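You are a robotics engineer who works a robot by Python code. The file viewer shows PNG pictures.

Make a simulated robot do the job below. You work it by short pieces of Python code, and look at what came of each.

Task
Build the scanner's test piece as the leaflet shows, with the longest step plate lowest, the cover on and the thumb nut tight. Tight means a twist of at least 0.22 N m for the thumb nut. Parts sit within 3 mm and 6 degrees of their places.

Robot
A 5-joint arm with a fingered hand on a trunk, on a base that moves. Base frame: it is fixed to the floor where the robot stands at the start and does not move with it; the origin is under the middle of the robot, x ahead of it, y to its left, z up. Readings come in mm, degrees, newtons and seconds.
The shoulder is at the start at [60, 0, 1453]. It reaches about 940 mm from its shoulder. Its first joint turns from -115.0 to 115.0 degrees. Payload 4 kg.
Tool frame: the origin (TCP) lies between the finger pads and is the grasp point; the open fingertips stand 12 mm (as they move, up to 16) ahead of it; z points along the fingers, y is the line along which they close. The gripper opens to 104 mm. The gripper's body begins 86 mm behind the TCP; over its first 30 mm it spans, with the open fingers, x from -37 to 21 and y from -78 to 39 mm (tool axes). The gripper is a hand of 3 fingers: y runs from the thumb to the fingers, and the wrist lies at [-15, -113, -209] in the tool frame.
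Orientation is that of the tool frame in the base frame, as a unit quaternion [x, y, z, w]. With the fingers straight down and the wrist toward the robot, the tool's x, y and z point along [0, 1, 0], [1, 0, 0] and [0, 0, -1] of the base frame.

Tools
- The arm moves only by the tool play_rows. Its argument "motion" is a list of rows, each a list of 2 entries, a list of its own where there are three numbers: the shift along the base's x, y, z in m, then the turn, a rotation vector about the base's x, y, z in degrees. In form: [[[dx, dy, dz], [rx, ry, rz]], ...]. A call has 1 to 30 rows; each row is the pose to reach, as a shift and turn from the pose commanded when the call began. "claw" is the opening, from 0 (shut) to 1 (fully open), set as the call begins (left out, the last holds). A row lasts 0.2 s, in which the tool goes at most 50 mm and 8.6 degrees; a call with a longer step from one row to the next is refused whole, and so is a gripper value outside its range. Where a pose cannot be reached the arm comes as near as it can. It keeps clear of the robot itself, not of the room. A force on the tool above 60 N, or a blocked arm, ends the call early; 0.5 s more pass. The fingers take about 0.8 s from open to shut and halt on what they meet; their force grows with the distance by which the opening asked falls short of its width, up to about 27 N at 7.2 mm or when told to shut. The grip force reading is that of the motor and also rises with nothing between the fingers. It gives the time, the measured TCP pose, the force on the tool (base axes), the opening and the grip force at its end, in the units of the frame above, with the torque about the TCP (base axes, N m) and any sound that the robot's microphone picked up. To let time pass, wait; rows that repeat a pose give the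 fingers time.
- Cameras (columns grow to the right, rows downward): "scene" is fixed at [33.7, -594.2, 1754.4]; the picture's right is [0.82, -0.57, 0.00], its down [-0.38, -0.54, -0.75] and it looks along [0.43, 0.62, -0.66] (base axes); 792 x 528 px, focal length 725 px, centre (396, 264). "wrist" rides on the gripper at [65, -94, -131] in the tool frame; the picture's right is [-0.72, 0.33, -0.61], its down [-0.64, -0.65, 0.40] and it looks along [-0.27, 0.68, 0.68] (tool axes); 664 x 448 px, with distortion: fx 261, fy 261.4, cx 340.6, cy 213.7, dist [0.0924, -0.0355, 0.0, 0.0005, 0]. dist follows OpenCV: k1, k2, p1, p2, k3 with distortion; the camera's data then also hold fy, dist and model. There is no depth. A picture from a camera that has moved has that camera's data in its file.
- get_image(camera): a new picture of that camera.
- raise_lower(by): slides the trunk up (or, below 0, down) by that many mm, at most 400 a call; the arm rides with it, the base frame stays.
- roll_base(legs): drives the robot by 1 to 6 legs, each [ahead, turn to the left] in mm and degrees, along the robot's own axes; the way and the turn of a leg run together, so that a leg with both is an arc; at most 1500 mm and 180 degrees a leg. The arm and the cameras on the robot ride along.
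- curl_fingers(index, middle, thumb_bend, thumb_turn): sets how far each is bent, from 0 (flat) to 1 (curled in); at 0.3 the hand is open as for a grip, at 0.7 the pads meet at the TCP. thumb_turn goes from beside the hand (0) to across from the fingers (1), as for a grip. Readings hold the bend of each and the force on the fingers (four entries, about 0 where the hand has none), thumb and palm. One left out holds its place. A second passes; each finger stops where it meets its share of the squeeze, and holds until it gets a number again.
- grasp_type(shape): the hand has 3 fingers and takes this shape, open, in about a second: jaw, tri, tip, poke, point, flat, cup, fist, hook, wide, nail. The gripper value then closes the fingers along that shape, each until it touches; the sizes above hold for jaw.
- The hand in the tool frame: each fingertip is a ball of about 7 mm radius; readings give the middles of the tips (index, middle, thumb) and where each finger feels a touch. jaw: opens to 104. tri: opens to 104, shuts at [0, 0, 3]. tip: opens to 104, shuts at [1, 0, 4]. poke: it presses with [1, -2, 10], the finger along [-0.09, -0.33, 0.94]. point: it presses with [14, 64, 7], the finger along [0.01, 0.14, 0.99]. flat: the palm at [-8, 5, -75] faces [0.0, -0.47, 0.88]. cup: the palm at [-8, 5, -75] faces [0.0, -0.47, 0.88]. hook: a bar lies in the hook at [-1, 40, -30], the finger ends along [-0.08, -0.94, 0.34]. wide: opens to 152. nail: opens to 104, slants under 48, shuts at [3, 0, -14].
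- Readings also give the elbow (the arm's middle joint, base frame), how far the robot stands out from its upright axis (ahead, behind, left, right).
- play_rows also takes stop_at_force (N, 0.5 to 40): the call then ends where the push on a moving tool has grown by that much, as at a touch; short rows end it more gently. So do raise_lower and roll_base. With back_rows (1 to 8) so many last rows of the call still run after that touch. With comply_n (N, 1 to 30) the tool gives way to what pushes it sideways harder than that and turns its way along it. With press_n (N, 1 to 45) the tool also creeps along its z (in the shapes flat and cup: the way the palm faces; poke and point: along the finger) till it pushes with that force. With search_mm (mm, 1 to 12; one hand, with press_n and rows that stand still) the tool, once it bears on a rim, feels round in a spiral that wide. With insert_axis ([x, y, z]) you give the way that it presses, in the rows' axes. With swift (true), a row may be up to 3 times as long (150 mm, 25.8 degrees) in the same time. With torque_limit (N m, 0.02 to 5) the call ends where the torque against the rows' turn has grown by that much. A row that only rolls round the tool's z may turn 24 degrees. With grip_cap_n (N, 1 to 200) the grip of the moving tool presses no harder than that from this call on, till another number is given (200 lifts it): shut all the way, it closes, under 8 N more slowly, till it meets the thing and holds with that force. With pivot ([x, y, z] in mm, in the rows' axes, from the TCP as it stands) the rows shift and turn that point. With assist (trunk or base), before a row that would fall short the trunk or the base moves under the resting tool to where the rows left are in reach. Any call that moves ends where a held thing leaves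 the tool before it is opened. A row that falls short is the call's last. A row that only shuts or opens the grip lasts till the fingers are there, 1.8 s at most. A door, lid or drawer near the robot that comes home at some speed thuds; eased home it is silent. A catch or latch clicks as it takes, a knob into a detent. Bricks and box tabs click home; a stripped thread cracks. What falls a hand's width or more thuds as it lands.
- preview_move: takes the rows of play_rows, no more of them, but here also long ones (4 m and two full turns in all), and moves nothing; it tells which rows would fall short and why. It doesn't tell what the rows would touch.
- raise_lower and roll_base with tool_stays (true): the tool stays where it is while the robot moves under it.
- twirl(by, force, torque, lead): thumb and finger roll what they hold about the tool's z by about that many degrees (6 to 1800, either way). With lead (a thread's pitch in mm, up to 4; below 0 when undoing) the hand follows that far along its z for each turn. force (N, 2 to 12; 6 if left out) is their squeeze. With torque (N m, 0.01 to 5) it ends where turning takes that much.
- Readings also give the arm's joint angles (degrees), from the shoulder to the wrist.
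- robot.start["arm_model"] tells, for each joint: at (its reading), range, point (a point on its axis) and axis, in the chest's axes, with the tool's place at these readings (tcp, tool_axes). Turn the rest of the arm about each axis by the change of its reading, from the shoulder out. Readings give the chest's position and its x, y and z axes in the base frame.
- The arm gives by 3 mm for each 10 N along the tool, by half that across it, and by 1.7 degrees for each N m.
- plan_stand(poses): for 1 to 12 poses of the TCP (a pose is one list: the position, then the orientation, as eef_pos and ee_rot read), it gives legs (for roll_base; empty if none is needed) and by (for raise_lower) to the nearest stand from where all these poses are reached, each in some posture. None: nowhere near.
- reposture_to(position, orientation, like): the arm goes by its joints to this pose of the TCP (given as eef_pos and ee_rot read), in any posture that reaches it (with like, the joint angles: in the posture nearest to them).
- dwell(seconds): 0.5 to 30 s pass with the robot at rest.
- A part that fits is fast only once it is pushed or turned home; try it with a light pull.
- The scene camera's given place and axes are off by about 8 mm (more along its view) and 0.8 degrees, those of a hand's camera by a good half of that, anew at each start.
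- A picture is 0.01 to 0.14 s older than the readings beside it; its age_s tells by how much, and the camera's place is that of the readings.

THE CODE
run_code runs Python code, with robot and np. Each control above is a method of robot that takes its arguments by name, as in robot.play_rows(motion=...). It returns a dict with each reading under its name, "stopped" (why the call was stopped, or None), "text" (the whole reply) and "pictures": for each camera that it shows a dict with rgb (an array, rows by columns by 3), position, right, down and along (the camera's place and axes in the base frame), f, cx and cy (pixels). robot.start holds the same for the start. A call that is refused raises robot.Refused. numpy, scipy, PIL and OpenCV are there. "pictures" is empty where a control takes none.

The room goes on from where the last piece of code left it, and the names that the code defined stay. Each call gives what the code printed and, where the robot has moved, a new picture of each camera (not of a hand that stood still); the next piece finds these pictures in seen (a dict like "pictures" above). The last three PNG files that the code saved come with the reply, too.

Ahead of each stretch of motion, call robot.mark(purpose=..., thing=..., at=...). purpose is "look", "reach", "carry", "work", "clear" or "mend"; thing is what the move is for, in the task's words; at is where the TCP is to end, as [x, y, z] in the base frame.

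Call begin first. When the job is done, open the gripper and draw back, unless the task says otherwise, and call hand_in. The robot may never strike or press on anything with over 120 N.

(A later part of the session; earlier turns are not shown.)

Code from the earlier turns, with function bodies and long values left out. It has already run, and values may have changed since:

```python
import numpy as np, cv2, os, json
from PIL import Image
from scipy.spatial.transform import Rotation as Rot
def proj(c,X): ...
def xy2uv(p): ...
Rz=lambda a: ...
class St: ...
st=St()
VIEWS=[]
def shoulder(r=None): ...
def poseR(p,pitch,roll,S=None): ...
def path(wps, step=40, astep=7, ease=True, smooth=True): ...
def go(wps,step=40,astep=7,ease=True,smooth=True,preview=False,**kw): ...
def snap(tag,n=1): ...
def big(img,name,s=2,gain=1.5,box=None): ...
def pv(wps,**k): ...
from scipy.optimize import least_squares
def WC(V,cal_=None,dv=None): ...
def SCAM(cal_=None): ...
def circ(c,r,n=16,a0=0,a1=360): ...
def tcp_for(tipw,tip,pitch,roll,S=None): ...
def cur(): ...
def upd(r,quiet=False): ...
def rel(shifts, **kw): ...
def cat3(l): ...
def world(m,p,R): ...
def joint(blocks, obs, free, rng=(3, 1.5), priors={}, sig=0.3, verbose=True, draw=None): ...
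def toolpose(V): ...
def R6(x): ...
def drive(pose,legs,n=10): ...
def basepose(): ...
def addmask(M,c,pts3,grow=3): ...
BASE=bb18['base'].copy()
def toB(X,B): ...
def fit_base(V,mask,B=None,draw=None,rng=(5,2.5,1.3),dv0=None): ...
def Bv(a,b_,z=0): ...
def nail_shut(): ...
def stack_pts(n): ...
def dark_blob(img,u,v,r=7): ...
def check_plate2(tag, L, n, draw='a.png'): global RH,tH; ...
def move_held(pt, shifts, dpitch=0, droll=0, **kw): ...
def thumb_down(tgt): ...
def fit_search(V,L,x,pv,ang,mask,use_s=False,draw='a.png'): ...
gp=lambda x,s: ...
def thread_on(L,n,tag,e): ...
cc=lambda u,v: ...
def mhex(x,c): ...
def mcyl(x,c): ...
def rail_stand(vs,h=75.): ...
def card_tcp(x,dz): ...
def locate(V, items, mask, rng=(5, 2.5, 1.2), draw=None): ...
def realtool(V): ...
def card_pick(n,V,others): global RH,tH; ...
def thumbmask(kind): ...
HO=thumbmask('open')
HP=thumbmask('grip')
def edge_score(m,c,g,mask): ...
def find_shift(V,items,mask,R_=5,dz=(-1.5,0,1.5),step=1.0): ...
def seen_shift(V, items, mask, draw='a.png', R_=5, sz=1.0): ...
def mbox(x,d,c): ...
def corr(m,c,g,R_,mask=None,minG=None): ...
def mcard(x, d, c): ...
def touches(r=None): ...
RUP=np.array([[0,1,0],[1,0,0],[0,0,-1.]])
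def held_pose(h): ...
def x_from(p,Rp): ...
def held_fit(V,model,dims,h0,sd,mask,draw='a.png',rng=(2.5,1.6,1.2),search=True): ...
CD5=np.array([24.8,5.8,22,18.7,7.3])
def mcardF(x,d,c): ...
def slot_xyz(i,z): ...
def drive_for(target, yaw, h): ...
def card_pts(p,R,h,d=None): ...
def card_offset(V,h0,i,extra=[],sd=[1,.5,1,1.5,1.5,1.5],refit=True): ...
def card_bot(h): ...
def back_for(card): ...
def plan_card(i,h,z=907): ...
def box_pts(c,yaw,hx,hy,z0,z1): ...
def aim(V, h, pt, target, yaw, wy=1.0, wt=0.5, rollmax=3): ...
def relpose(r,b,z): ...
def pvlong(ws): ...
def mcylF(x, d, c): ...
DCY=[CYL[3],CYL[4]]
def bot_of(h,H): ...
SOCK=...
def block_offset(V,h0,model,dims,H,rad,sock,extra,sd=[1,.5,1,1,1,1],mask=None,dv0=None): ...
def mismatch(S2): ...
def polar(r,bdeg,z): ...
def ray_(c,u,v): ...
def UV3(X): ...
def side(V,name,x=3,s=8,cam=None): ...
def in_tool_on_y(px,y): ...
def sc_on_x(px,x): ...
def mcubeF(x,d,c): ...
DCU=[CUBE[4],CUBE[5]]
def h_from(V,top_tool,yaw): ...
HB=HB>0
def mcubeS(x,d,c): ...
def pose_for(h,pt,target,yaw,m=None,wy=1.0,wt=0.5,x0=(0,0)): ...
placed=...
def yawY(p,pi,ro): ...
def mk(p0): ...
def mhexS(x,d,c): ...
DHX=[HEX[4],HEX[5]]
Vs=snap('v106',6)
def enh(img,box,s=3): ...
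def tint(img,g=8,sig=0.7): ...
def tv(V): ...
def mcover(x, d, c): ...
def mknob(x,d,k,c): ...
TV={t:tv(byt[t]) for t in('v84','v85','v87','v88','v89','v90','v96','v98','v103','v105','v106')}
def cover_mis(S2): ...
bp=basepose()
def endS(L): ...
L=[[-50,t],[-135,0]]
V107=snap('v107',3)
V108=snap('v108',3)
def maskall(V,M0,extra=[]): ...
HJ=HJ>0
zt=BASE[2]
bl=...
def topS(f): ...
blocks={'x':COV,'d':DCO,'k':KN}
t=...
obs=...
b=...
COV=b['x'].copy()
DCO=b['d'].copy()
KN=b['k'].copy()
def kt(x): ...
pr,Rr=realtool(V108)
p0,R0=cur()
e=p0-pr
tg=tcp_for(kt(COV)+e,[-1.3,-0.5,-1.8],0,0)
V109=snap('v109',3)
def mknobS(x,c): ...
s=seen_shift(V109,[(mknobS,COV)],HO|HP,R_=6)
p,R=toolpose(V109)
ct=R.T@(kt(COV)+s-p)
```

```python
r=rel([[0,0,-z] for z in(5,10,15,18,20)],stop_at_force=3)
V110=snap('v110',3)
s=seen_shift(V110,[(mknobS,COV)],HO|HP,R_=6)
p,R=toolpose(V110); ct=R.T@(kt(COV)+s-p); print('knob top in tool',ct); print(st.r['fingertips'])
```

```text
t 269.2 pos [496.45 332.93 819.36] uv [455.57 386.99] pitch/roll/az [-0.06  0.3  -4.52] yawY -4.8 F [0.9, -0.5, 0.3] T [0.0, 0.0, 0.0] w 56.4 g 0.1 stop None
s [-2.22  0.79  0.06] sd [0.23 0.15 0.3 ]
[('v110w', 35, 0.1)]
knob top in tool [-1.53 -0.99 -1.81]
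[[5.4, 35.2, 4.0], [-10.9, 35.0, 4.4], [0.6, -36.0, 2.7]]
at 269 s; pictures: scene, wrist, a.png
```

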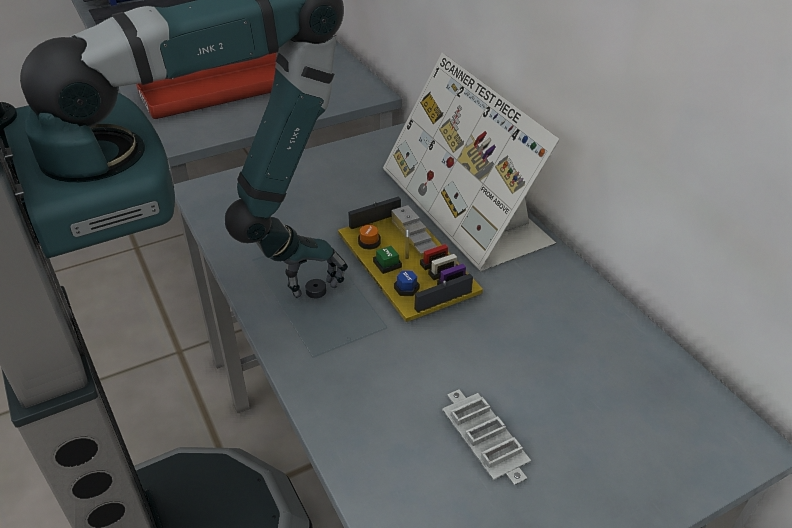

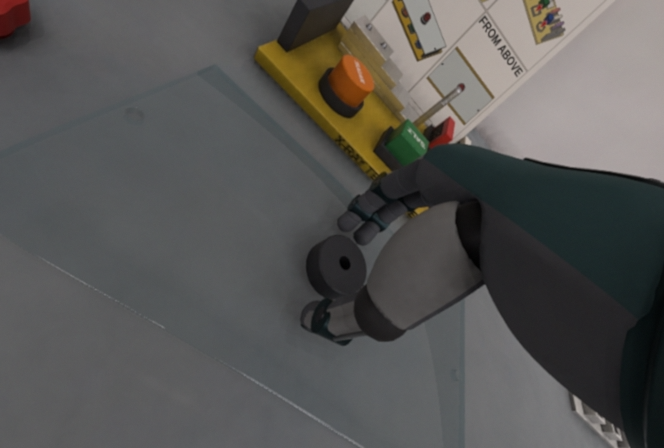

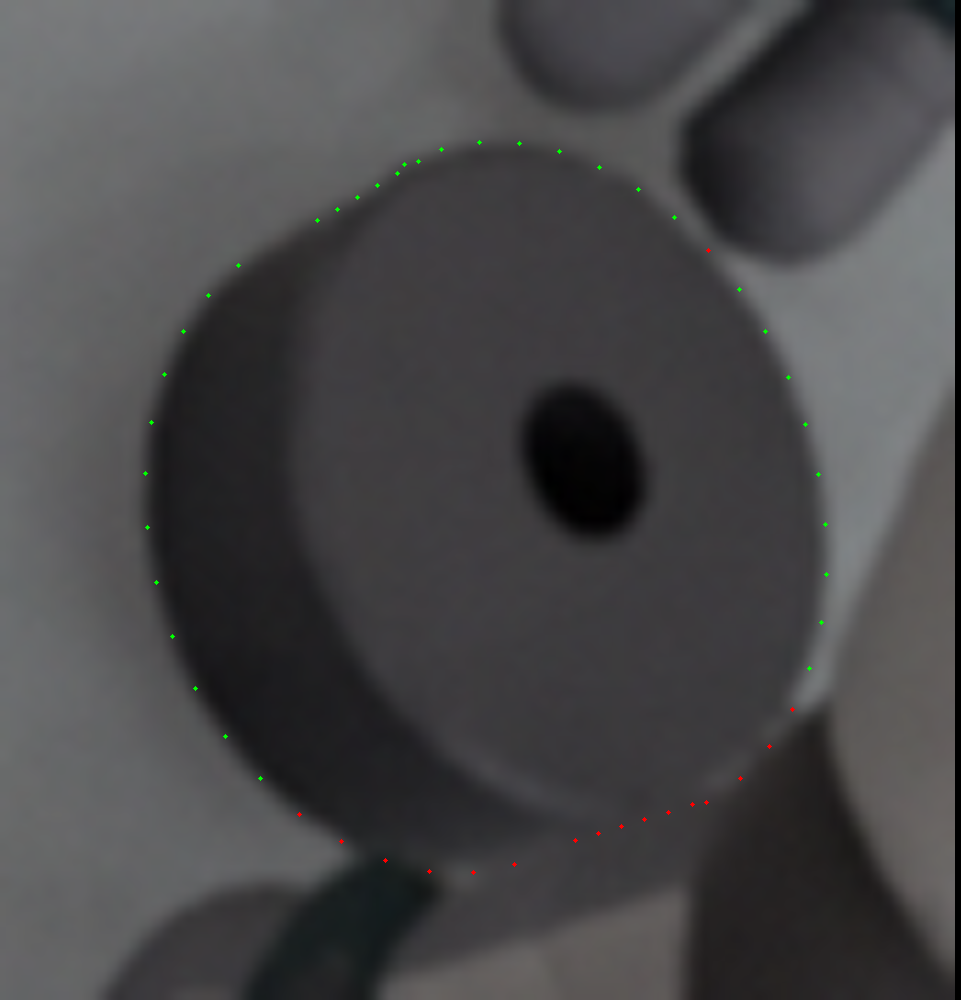

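```python
r=rel([[0,0,-0.6]]*4,claw=0,grip_cap_n=16)
print(st.r['fingertips'],st.r['finger forces'])
V111=snap('v111',4)
HK=HB.astype(np.uint8).copy(); cv2.fillConvexPoly(HK,np.int32([[335,228],[362,196],[420,160],[430,205],[372,250],[350,250]]),1); HK=HK>0
Image.fromarray((V111['w']['rgb']*1.5*np.where(HK,0.5,1)[...,None]).clip(0,255).astype(np.uint8)).resize((1328,896)).save('a.png')
```

```text
t 270.5 pos [495.55 333.81 817.9 ] uv [454.58 387.76] pitch/roll/az [-0.09  0.43 -4.37] yawY -4.8 F [0.5, 0.8, -0.4] T [0.02, -0.04, -0.03] w 32.1 g 11.0 stop None
   ['mean force: [0.14, -0.03, 0.04]', 'touch: [[5.0, 16.5, 3.5], [-9.4, 18.2, 4.5], [-2.0, -18.9, 3.4]]']
[[6.0, 22.4, 4.1], [-12.1, 22.7, 3.4], [0.6, -25.2, 3.0]] [4.7, 2.1, 0.0, 0.1, 6.2, 0.0]
at 270 s; pictures: scene, wrist, a.png
```

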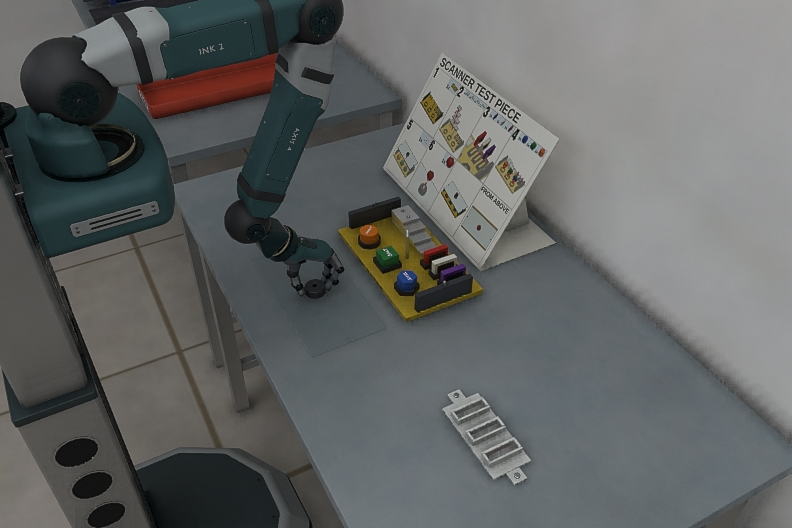

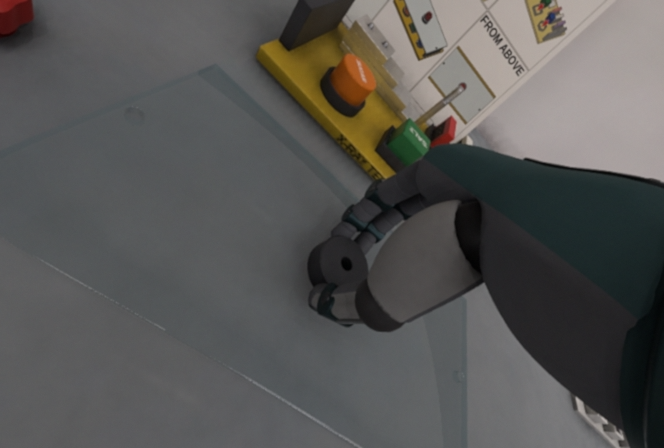

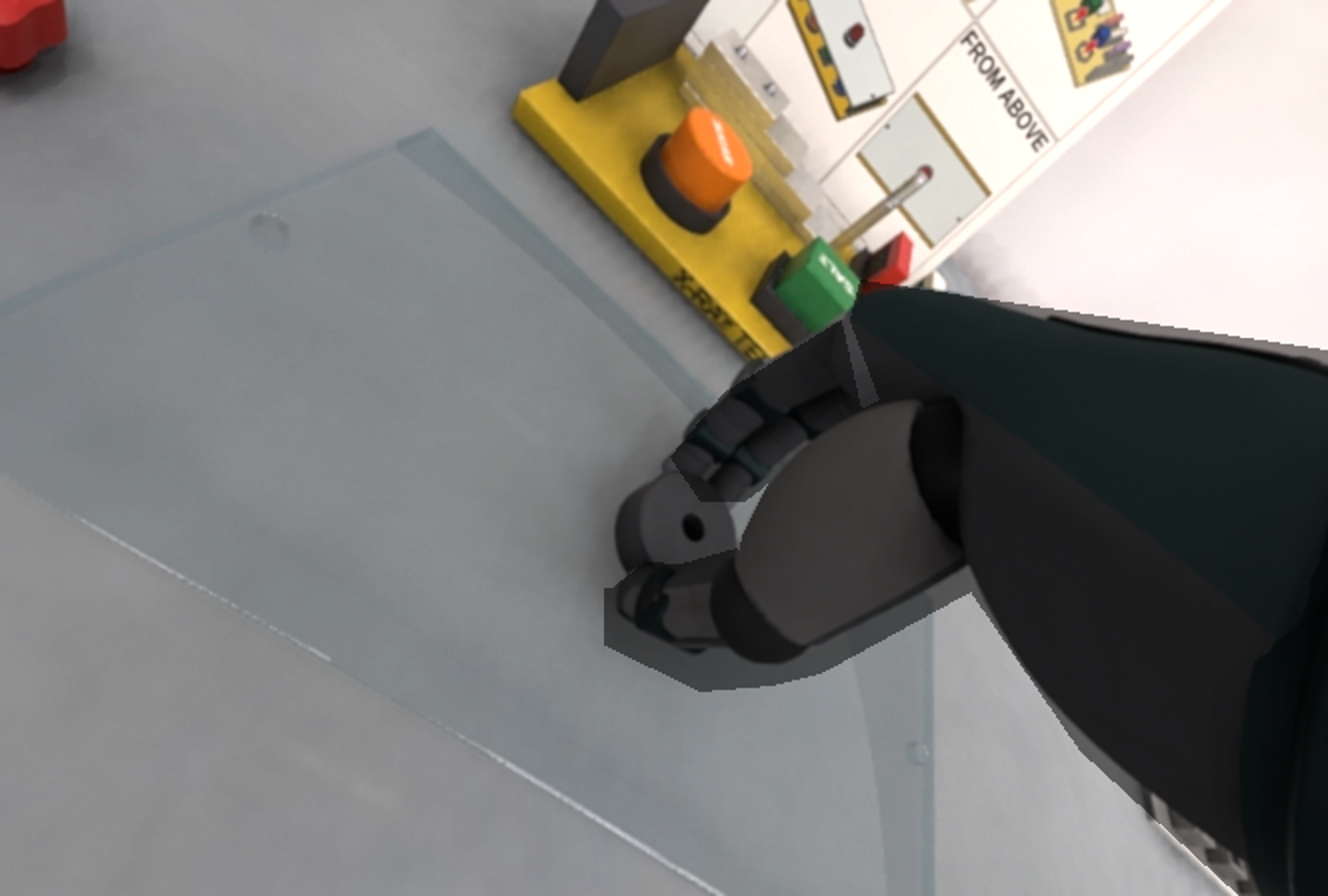

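```python
robot.mark(purpose='carry',thing='cover',at=[692,305,871])
r=rel([[0,0,z] for z in(0.5,2,5,10,18,28,36,40)])
print(st.r['fingertips'],st.r['finger forces'])
V112=snap('v112',4)
def mknobH(x,d,k,c):
    m=mknob(x,d,k,c); R=R6(x); Pn,Tn=circ([0,0,k[1]],k[2],16); return cat3([m,world((Pn,Tn,np.ones(16,bool)),x[:3],R)])
KN3=np.r_[KN[:2],4.7]
def cover_fit(V,h0,sd,draw='a.png',rng=(4,2.5,1.5),mask=None,extra_free=[],verbose=True):
    p,R=toolpose(V); T=tv(V); M=HK if mask is None else mask
    def X(h): t,Rh=held_pose(h); return x_from(p+R@t,R@Rh)
    b=joint({'h':h0,'k':KN3},[(lambda h,c:mcover(X(h),DCO,c),'h',T,'w',M),(lambda h,k,c:mknobH(X(h),DCO,k,c),('h','k'),V,'w',HK)],['h']+extra_free,rng=rng,priors={'h':(h0,sd)},draw=(draw,[0,1]) if draw else None,verbose=verbose)
    return b['h'],X(b['h']),b
h=h_from(V111,[-2.2,-0.8,10.9],COV[3]); print(h)
h111,x111,b=cover_fit(V111,h,[2,2,1,.2,.2,1],draw='b.png',extra_free=[('k',[2])]); KN3=b['k']
h112,x112,_=cover_fit(V112,h111,[2,2,2,2,2,2]); print(x111,x112)
```

```text
t 272.5 pos [496.77 333.71 858.48] uv [455.8 387.8] pitch/roll/az [-0.06  0.37 -4.36] yawY -4.8 F [0.6, -0.1, -2.8] T [0.0, -0.01, 0.01] w 29.3 g 15.7 stop None
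   ['touch: [[4.6, 17.8, 4.5], [-9.0, 18.3, 4.2], [-1.2, -19.4, 3.3]]']
[[4.0, 20.3, 3.7], [-11.5, 21.6, 3.9], [0.2, -24.0, 2.8]] [9.8, 5.4, 0.1, 0.1, 13.6, 0.1]
[-2.2  -0.8  10.9  -0.09 -0.13  0.78]
h [-2.28  0.08 11.98  0.47 -0.13  0.42] sd [0.08 0.04 0.05 0.07 0.04 0.03]
k [19.95 14.22  3.74] sd [0.14]
[('v111w', 110, 0.3), ('v111w', 35, 0.62)]
h [-2.86 -0.98 11.6  -1.68  1.13  0.02] sd [0.06 0.05 0.08 0.14 0.05 0.04]
[('v112w', 57, 0.29), ('v112w', 31, 0.36)]
[494.91 331.83 805.98  -5.25   0.05   0.56] [495.52 330.82 846.99  -4.78   1.08  -1.73]
at 273 s; pictures: scene, wrist, b.png, a.png
```

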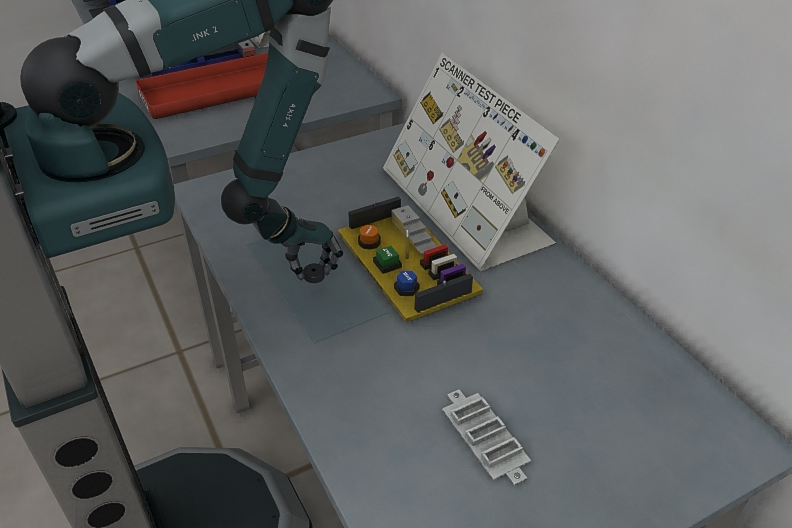

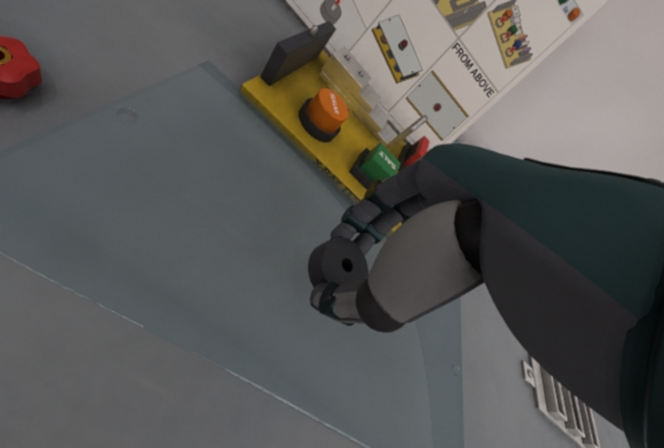

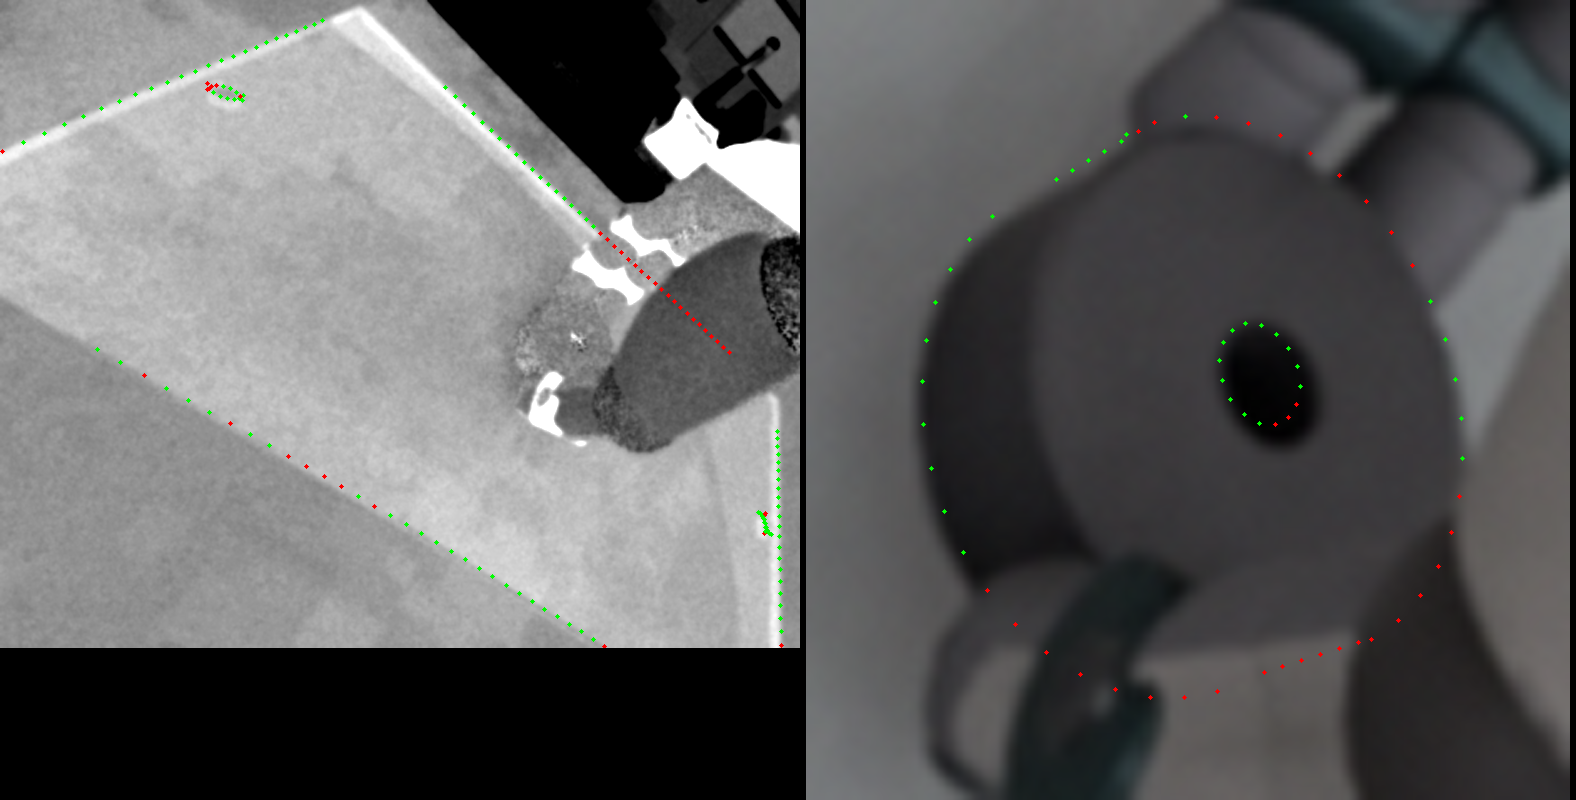

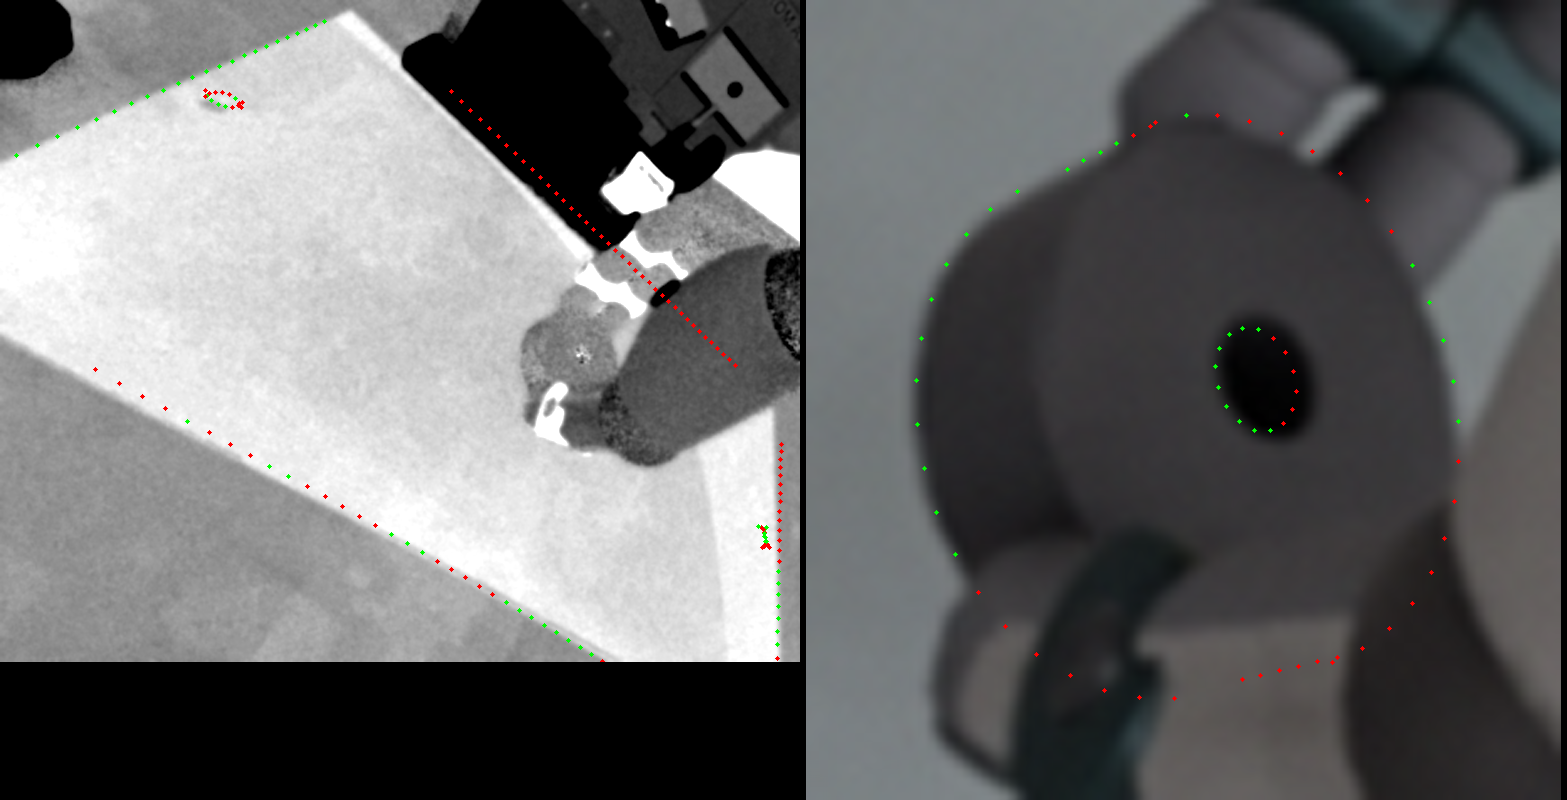

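```python
V112=snap('v112b',10)
def enh2(img,g=7,s=2,box=None):
    a=np.log(img.astype(np.float32)+4); m=cv2.GaussianBlur(a,(0,0),6); a=np.clip((a-m)*g*110+128,0,255)
    if box: a=a[box[1]:box[3],box[0]:box[2]]
    return cv2.resize(a,None,fx=s,fy=s,interpolation=cv2.INTER_CUBIC).clip(0,255).astype(np.uint8)
def cover_lines(x,d):
    R=R6(x); L=[]
    for z in(0,-d[2]):
        P=np.array([[-1,-1],[1,-1],[1,1],[-1,1],[-1,-1]])*d[:2]
        L.append(np.concatenate([np.linspace(np.r_[P[i],z],np.r_[P[i+1],z],40) for i in range(4)]))
        for s in(1,-1): L.append(circ([0,s*d[3],z],d[4],16)[0])
    return [x[:3]+l@R.T for l in L]
def show_cover(V,x,name,k='w',s=2,box=None,dv=None,g=7):
    im=enh2(V[k]['rgb'],g,s,box).copy(); c=WC(V,None,dv) if k=='w' else SCAM(); o=np.array(box[:2]) if box else np.zeros(2)
    if x is not None:
        for i,l in enumerate(cover_lines(x,DCO)):
            ok=(l-c['position'])@c['along']>25
            for q in proj(c,l[ok]):
                if np.all(abs(q)<3000): cv2.circle(im,tuple(((q-o+.5)*s-.5).round().astype(int)),1,(255,0,0) if i<3 else (0,0,255),-1)
    if name: Image.fromarray(im).save(name)
    return im
show_cover(V112,None,'a.png')
show_cover(V110,COV,'b.png',dv=-np.r_[s,0,0,0])
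show_cover(V112,None,'c.png',k='s',s=7,box=(235,200,405,355))
```

```text
at 273 s; pictures: a.png, b.png, c.png
```

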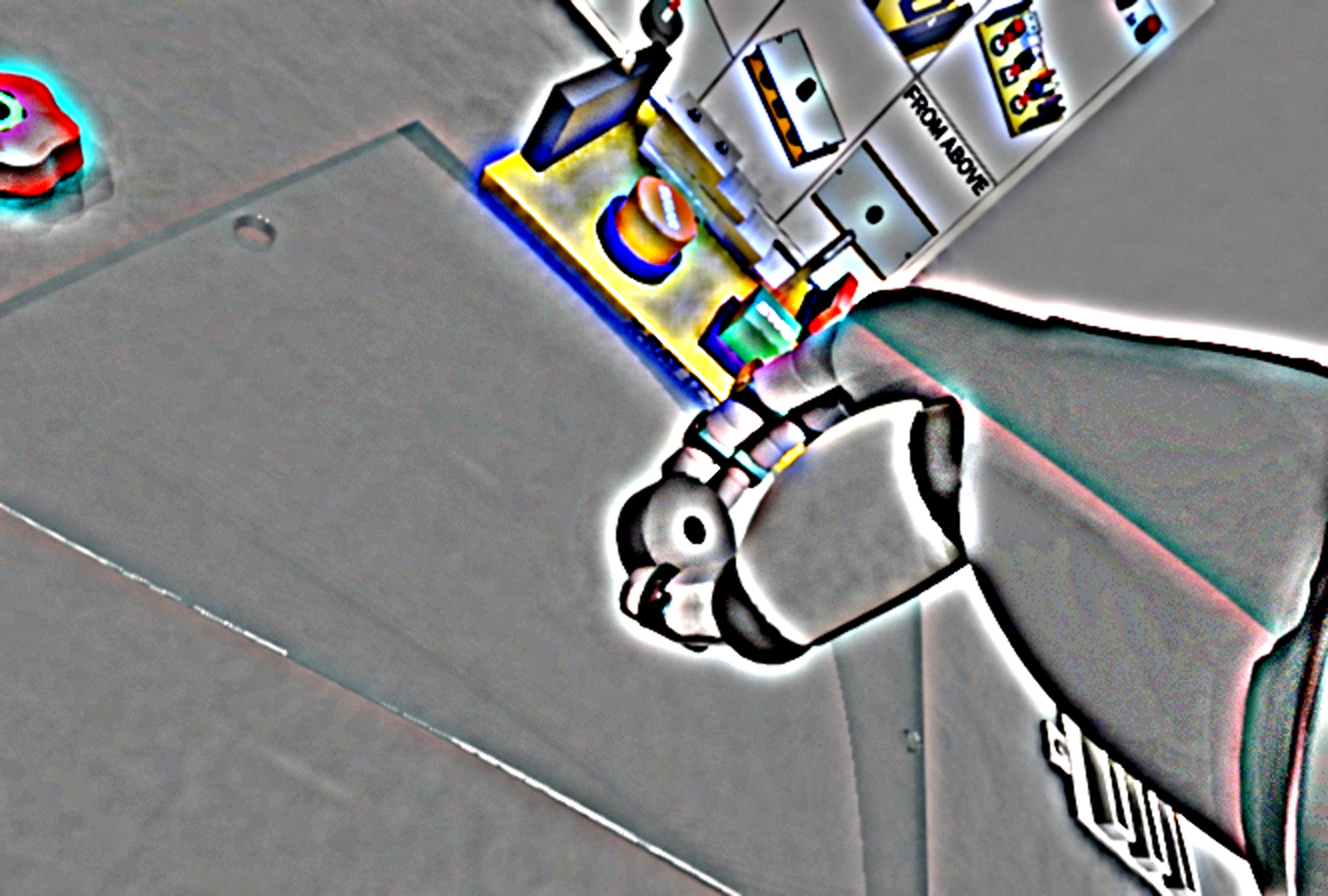

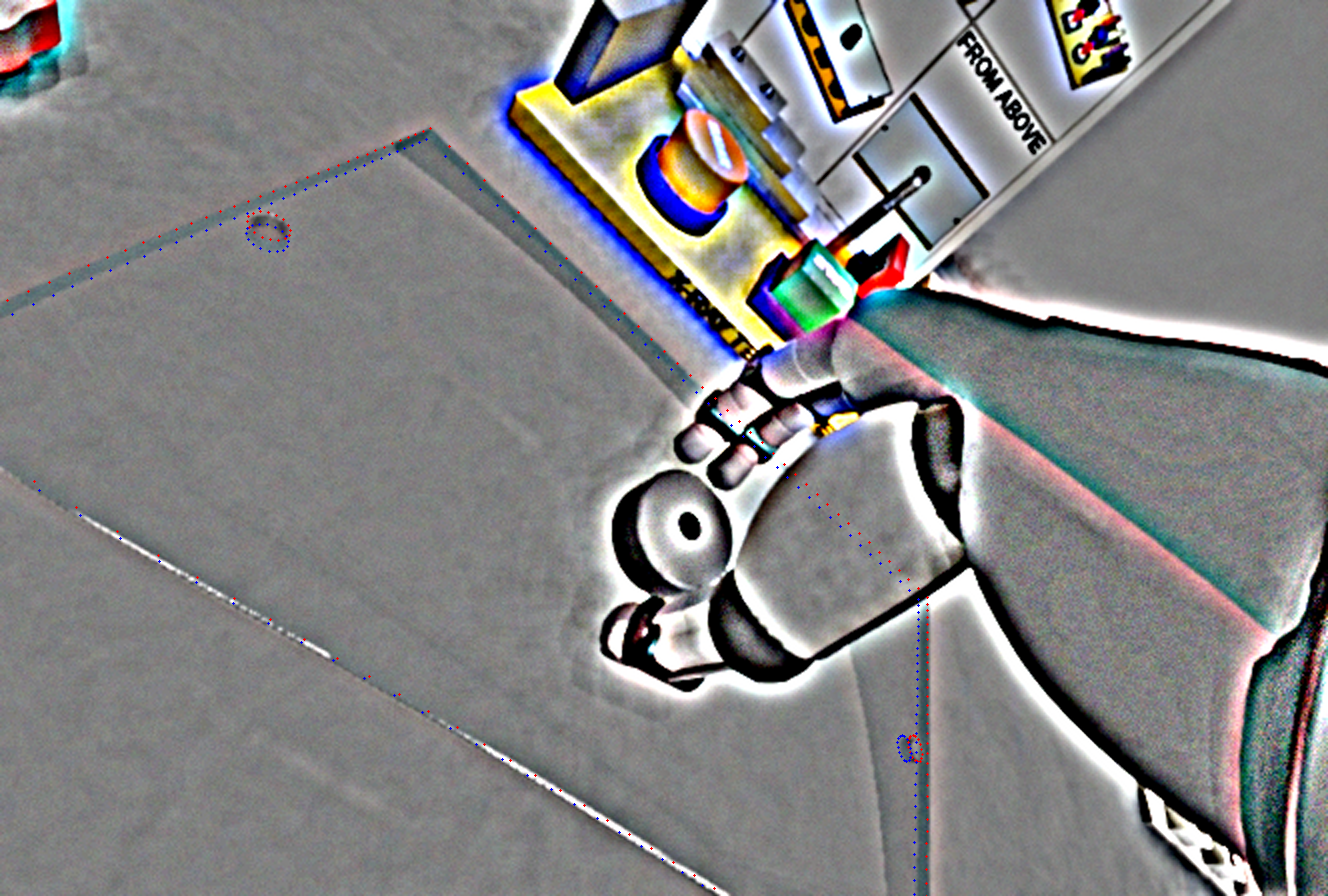

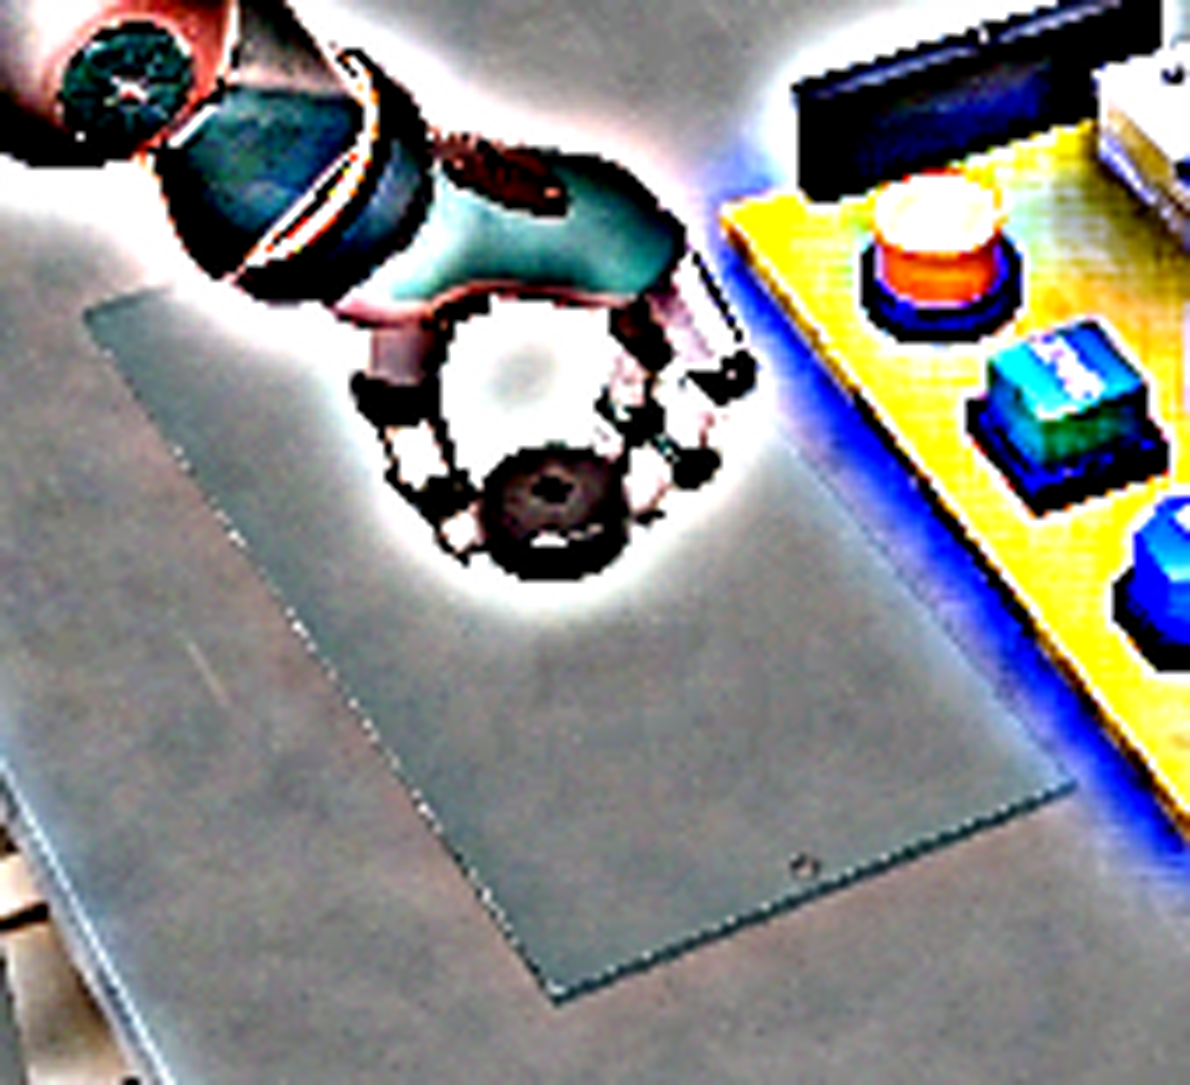

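```python
def cover_pts_fit(V,h0,pts,edges,sd=[2,2,2,3,3,3]):
    p,R=toolpose(V); c=WC(V)
    def X(h): t,Rh=held_pose(h); return x_from(p+R@t,R@Rh)
    def f(h):
        x=X(h); Rx=R6(x); out=[]
        for P,q in pts: out+=list(proj(c,(x[:3]+Rx@np.array(P))[None])[0]-(np.array(q)/2-.25))
        for (A,B),qs in edges:
            L=proj(c,x[:3]+np.linspace(A,B,400)@Rx.T)
            for q in qs:
                q=np.array(q)/2-.25; i=np.clip(np.argmin(np.linalg.norm(L-q,axis=1)),1,398); t=L[i+1]-L[i-1]; t/=np.linalg.norm(t); out.append(t[0]*(q-L[i])[1]-t[1]*(q-L[i])[0])
        f.r=np.array(out); return np.r_[f.r/0.5,(h-h0)/sd]
    so=least_squares(f,h0); print(so.x,np.sqrt(np.diag(np.linalg.inv(so.jac.T@so.jac))),'res',np.round(f.r,1)); return so.x,X(so.x)
W_,L_,T_,H_=DCO[:4]
def feats(corner,hl,hr,kh,near,right,left):
    return [([W_,L_,0],corner),([0,H_,-T_/2],hl),([0,-H_,-T_/2],hr),([0,0,KN[1]],kh)],[(([-W_,-L_,0],[-W_,L_,0]),near),(([-W_,-L_,0],[W_,-L_,0]),right),(([-W_,L_,0],[W_,L_,0]),left)]
h110,x110=cover_pts_fit(V110,h111,*feats((431,128),(268,231),(908,748),(689,526),[(82,516),(330,657),(470,741),(725,893)],[(928,650),(928,850)],[(0,301),(200,219)]))
h112,x112=cover_pts_fit(V112,h111,*feats((417,121),(255,232),(912,740),(694,530),[(0,505),(286,653),(460,745),(735,893)],[(922,650),(924,850)],[(0,303)]))
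print(x110,x112)
fit_base(V112,maskall(V112,HK))
def cover_real(V,h):
    pr,Rr=realtool(V); t,Rh=held_pose(h); return x_from(pr+Rr@t,Rr@Rh)
x0=cover_real(V112,h112); print(x0)
def cover_both(V,x0,Mw,Ms=None,sd=[1,1,1,.5,.7,.7],draw='a.png',rng=(2,1.3)):
    T=tv(V); n='dv_'+V['tag']
    b=joint({'x':x0,n:V['dv']},[(lambda x,c:mcover(x,DCO,c),'x',T,'w',Mw),(lambda x,c:mcover(x,DCO,c),'x',T,'s',Ms),(lambda x,c:mknobH(x,DCO,KN3,c),'x',V,'w',HK)],['x'],rng=rng,priors={'x':(x0,sd)},draw=(draw,[0,1,2]))
    return b['x']
KN3=np.r_[KN[:2],4.6]
Ms=np.zeros((528,792),np.uint8); cv2.fillConvexPoly(Ms,np.int32([[258,200],[350,200],[350,265],[325,285],[295,285],[258,240]]),1); Ms=Ms>0
x1=cover_both(V112,x0,HK,Ms)
```

```text
[-2.04 -0.41 13.3   0.5   0.4   0.44] [0.2  0.1  0.17 0.23 0.11 0.07] res [-0.6 -0.4  0.1  0.1  1.1  0.1 -0.3  0.9  0.1 -0.1 -1.4  0.9  0.9 -0.  -0.4  0.4]
[-3.23 -1.44 11.9   0.9   1.6  -1.56] [0.19 0.1  0.17 0.24 0.11 0.07] res [ 0.4 -0.8 -0.6  0.5 -1.8 -0.4 -0.3  0.7 -0.3  0.2 -1.   0.9  0.2 -2.  -0.2]
[494.55 330.64 805.56  -5.28   0.55   0.5 ] [495.03 330.5  846.7   -3.2    1.74   0.82]
dv_v112b [ 0.26  0.42  0.6  -0.04  0.04  0.01] sd [0.43 0.34 0.26 0.07 0.08 0.06]
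[('v112bw', 96, 0.1)]
[495.14 329.71 846.32  -3.25   1.71   0.82]
x [494.74 329.88 846.17  -3.54   1.57   0.57] sd [0.03 0.04 0.05 0.03 0.03 0.08]
[('v112bw', 85, 0.19), ('v112bs', 97, 0.14), ('v112bw', 30, 0.31)]
at 273 s; pictures: a.png
```

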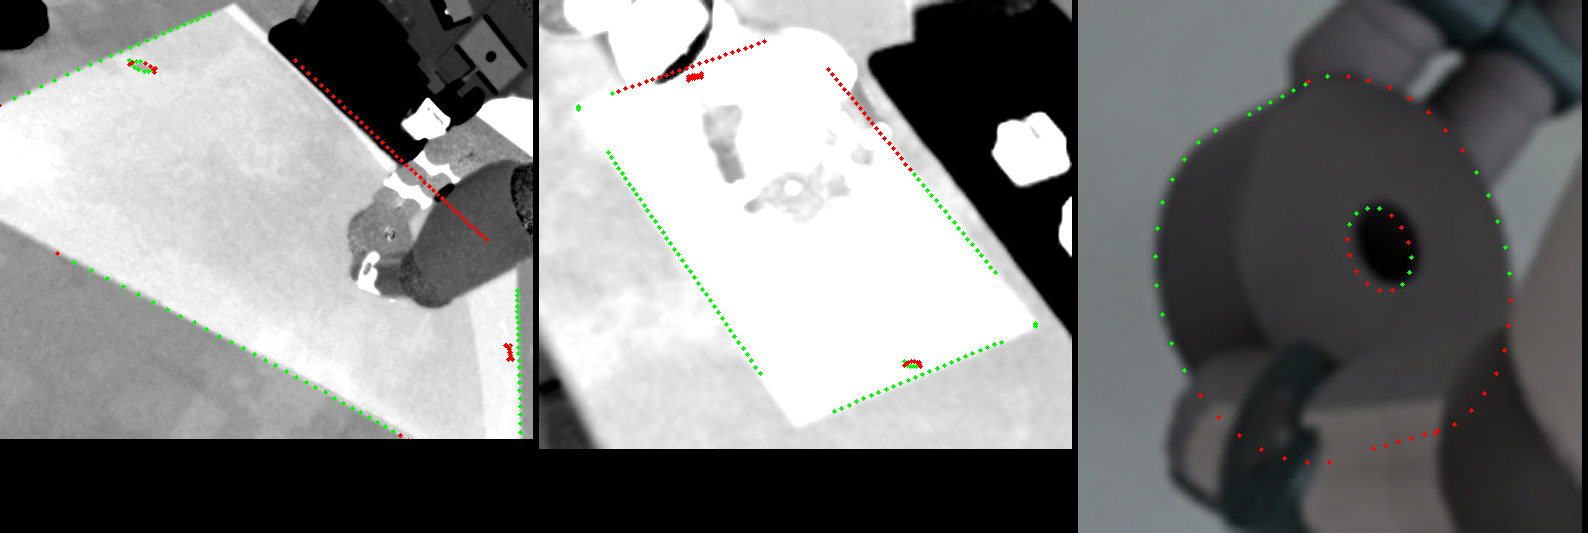

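```python
def h_real(V,x):
    pr,Rr=realtool(V); return np.r_[Rr.T@(x[:3]-pr),np.degrees(Rot.from_matrix(Rr.T@R6(x)@RUP.T).as_rotvec())]
h=h_real(V112,x1); print(h)
h[3]-=0.2
bp=basepose(); tH,RH=held_pose(h)
cb=tH+RH@[0,0,-DCO[2]]
goal=np.r_[BASE[:2],903]
def f(x):
    e=drive(bp,[(80,x[0])])[-1]; S=np.r_[e[:2]+60*np.array([np.cos(np.radians(e[2])),np.sin(np.radians(e[2]))]),shoulder()[2]]
    p=tcp_for(goal,cb,x[1],x[2],S); xx=x_from(p,poseR(p,x[1],x[2],S)[0]@RH); f.p=p; f.e=e; f.S=S
    return [xx[3]-BASE[3],xx[4],xx[5]]
so=least_squares(f,[15,0,-2]); f(so.x); print(so.x,xy2uv(f.S[:2]),f.e)
tt,pi_,ro_=so.x
pre=np.r_[bp[:2],0]+Rz(bp[2]-f.e[2])@(f.p-np.r_[f.e[:2],0]); print(pre,xy2uv(pre[:2]))
p0,_=cur()
wps=[(np.r_[p0[:2],895],pi_/2,ro_/2),(np.r_[p0[:2]*0.75+pre[:2]*0.25,pre[2]],pi_,ro_),(pre,pi_,ro_)]
print(pv(wps,step=22,astep=2.5),len(path(wps,step=22,astep=2.5)))
for q,Rq in path(wps,step=22,astep=2.5):
    xx=x_from(q+Rq@tH,Rq@RH); P=np.array([toB(X,BASE) for X in cover_lines(xx,DCO)[3]]); inb=P[P[:,0]>-65]
    print(np.round(xy2uv(q[:2])),round(q[2]),'low over base',round(inb[:,2].min()+BASE[2]) if len(inb) else None,'gap to rod',round(np.linalg.norm(P[:,:2],axis=1).min()))
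```

```text
[-3.09 -1.85 12.04  0.64  1.48 -1.26]
[19.45  0.48 -2.42] [217.76 395.35] [202.83 353.92  13.73]
[571.72 141.02 919.82] [552.08 204.84]
every row is in reach 14
[456. 388.] 869 low over base None gap to rod 125
[456. 388.] 889 low over base None gap to rod 124
[460. 380.] 906 low over base None gap to rod 121
[468. 365.] 914 low over base None gap to rod 114
[476. 350.] 919 low over base None gap to rod 105
[483. 335.] 920 low over base None gap to rod 94
[491. 320.] 920 low over base None gap to rod 82
[500. 304.] 920 low over base 903 gap to rod 68
[509. 286.] 920 low over base 903 gap to rod 52
[519. 268.] 920 low over base 903 gap to rod 34
[528. 250.] 920 low over base 903 gap to rod 19
[538. 232.] 920 low over base 903 gap to rod 30
[547. 214.] 920 low over base 903 gap to rod 46
[552. 205.] 920 low over base 903 gap to rod 54
at 273 s; pictures: scene, wrist
```

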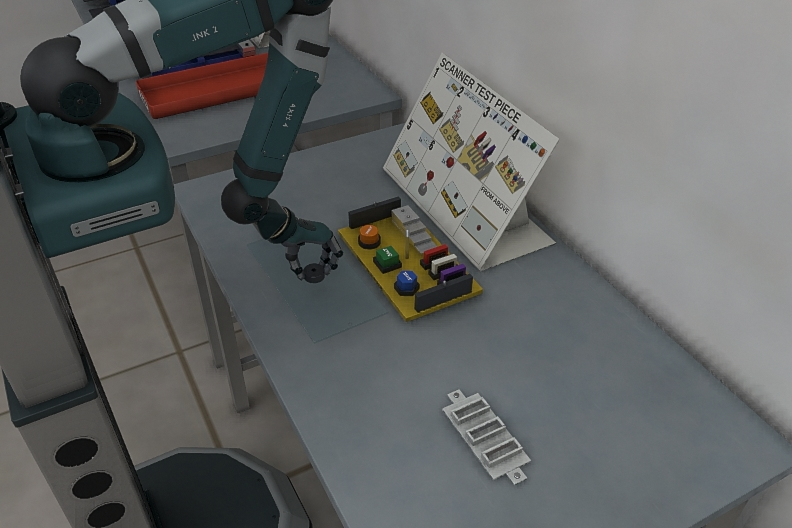

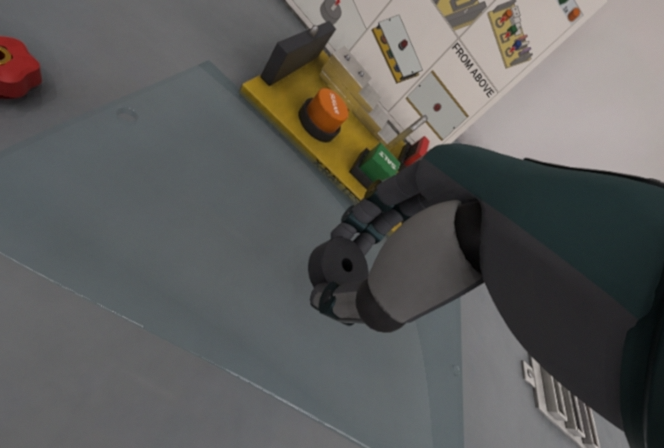

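```python
go(wps,step=22,astep=2.5)
V113=snap('v113',8)
print(st.r['fingertips'],st.r['finger forces'])
p,R=toolpose(V113); t,Rh=held_pose(h112)
show_cover(V113,x_from(p+R@t,R@Rh),'a.png')
```

```text
t 276.1 pos [571.13 140.86 920.65] uv [551.52 204.61] pitch/roll/az [  0.64  -2.3  -29.1 ] yawY -27.4 F [-1.6, -0.1, -3.7] T [0.02, -0.01, -0.04] w 29.3 g 15.8 stop None
   ['touch: [[5.4, 16.8, 4.5], [-8.5, 18.4, 3.9], [-1.1, -19.0, 2.7]]']
[[4.0, 20.3, 3.7], [-11.5, 21.6, 3.9], [1.6, -24.0, 3.1]] [10.3, 5.2, 0.0, 0.0, 13.6, 0.0]
at 276 s; pictures: scene, wrist, a.png
```

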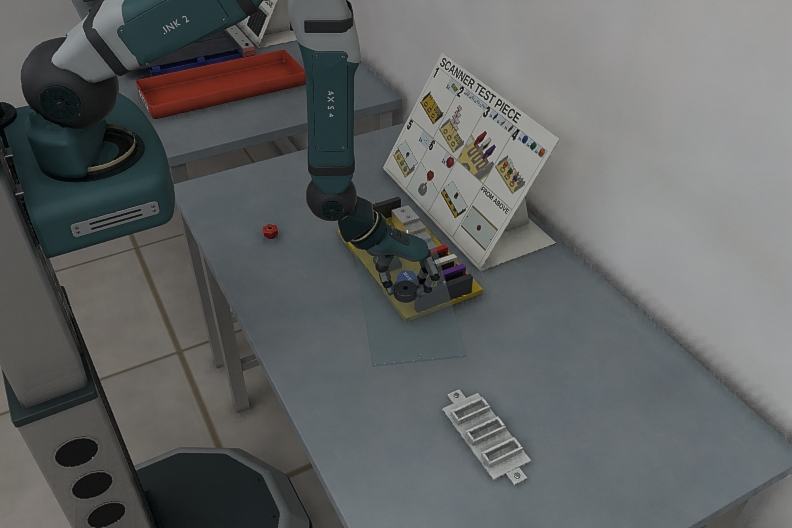

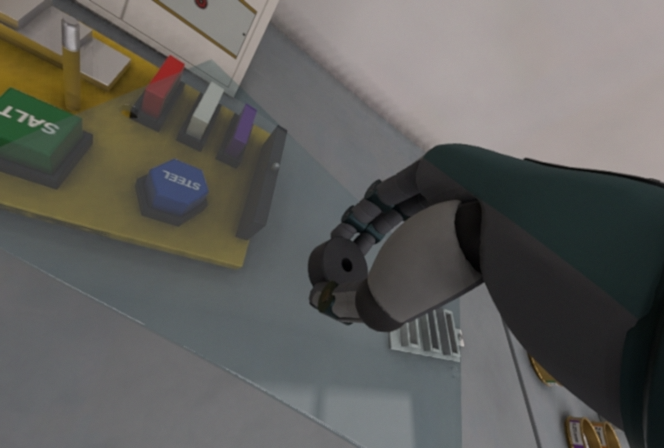

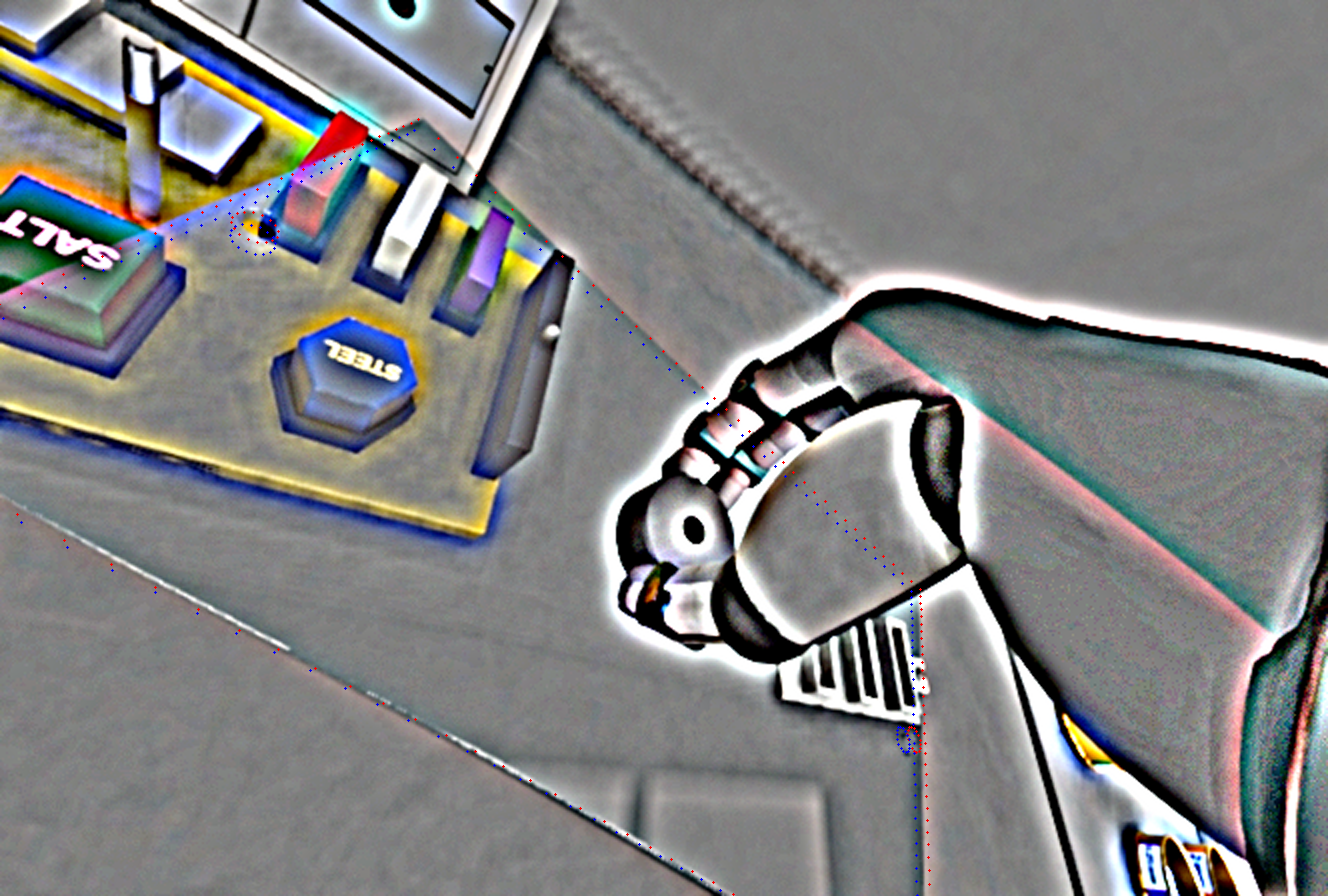

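```python
h113,x113=cover_pts_fit(V113,h112,*feats((423,119),(260,229),(912,744),(694,530),[(0,496),(289,648),(450,737),(730,891)],[(921,780),(922,880)],[(0,303)]))
dh=h113-h112; print(dh)
h=h+dh
tH,RH=held_pose(h); cb=tH+RH@[0,0,-DCO[2]]; bp=basepose()
so=least_squares(f,[15,0,-2]); f(so.x); print(so.x,xy2uv(f.S[:2]),f.e)
p0,_=cur(); land=np.r_[f.e[:2],0]+Rz(f.e[2]-bp[2])@(p0-np.r_[bp[:2],0]); print('lands',toB(land,BASE))
```

```text
[-3.38 -1.13 12.19  0.23  1.82 -1.09] [0.2  0.1  0.17 0.27 0.12 0.07] res [ 0.4 -0.8 -0.2  0.7 -2.6 -1.3 -0.3  0.9 -0.6  0.7 -1.   1.3 -1.3 -1.5  0. ]
[-0.15  0.31  0.3  -0.66  0.23  0.47]
[19.29 -0.18 -2.85] [217.86 394.93] [202.84 353.65  13.57]
lands [  1.37   1.46 105.03]
at 276 s; pictures: none, as the robot has not moved
```

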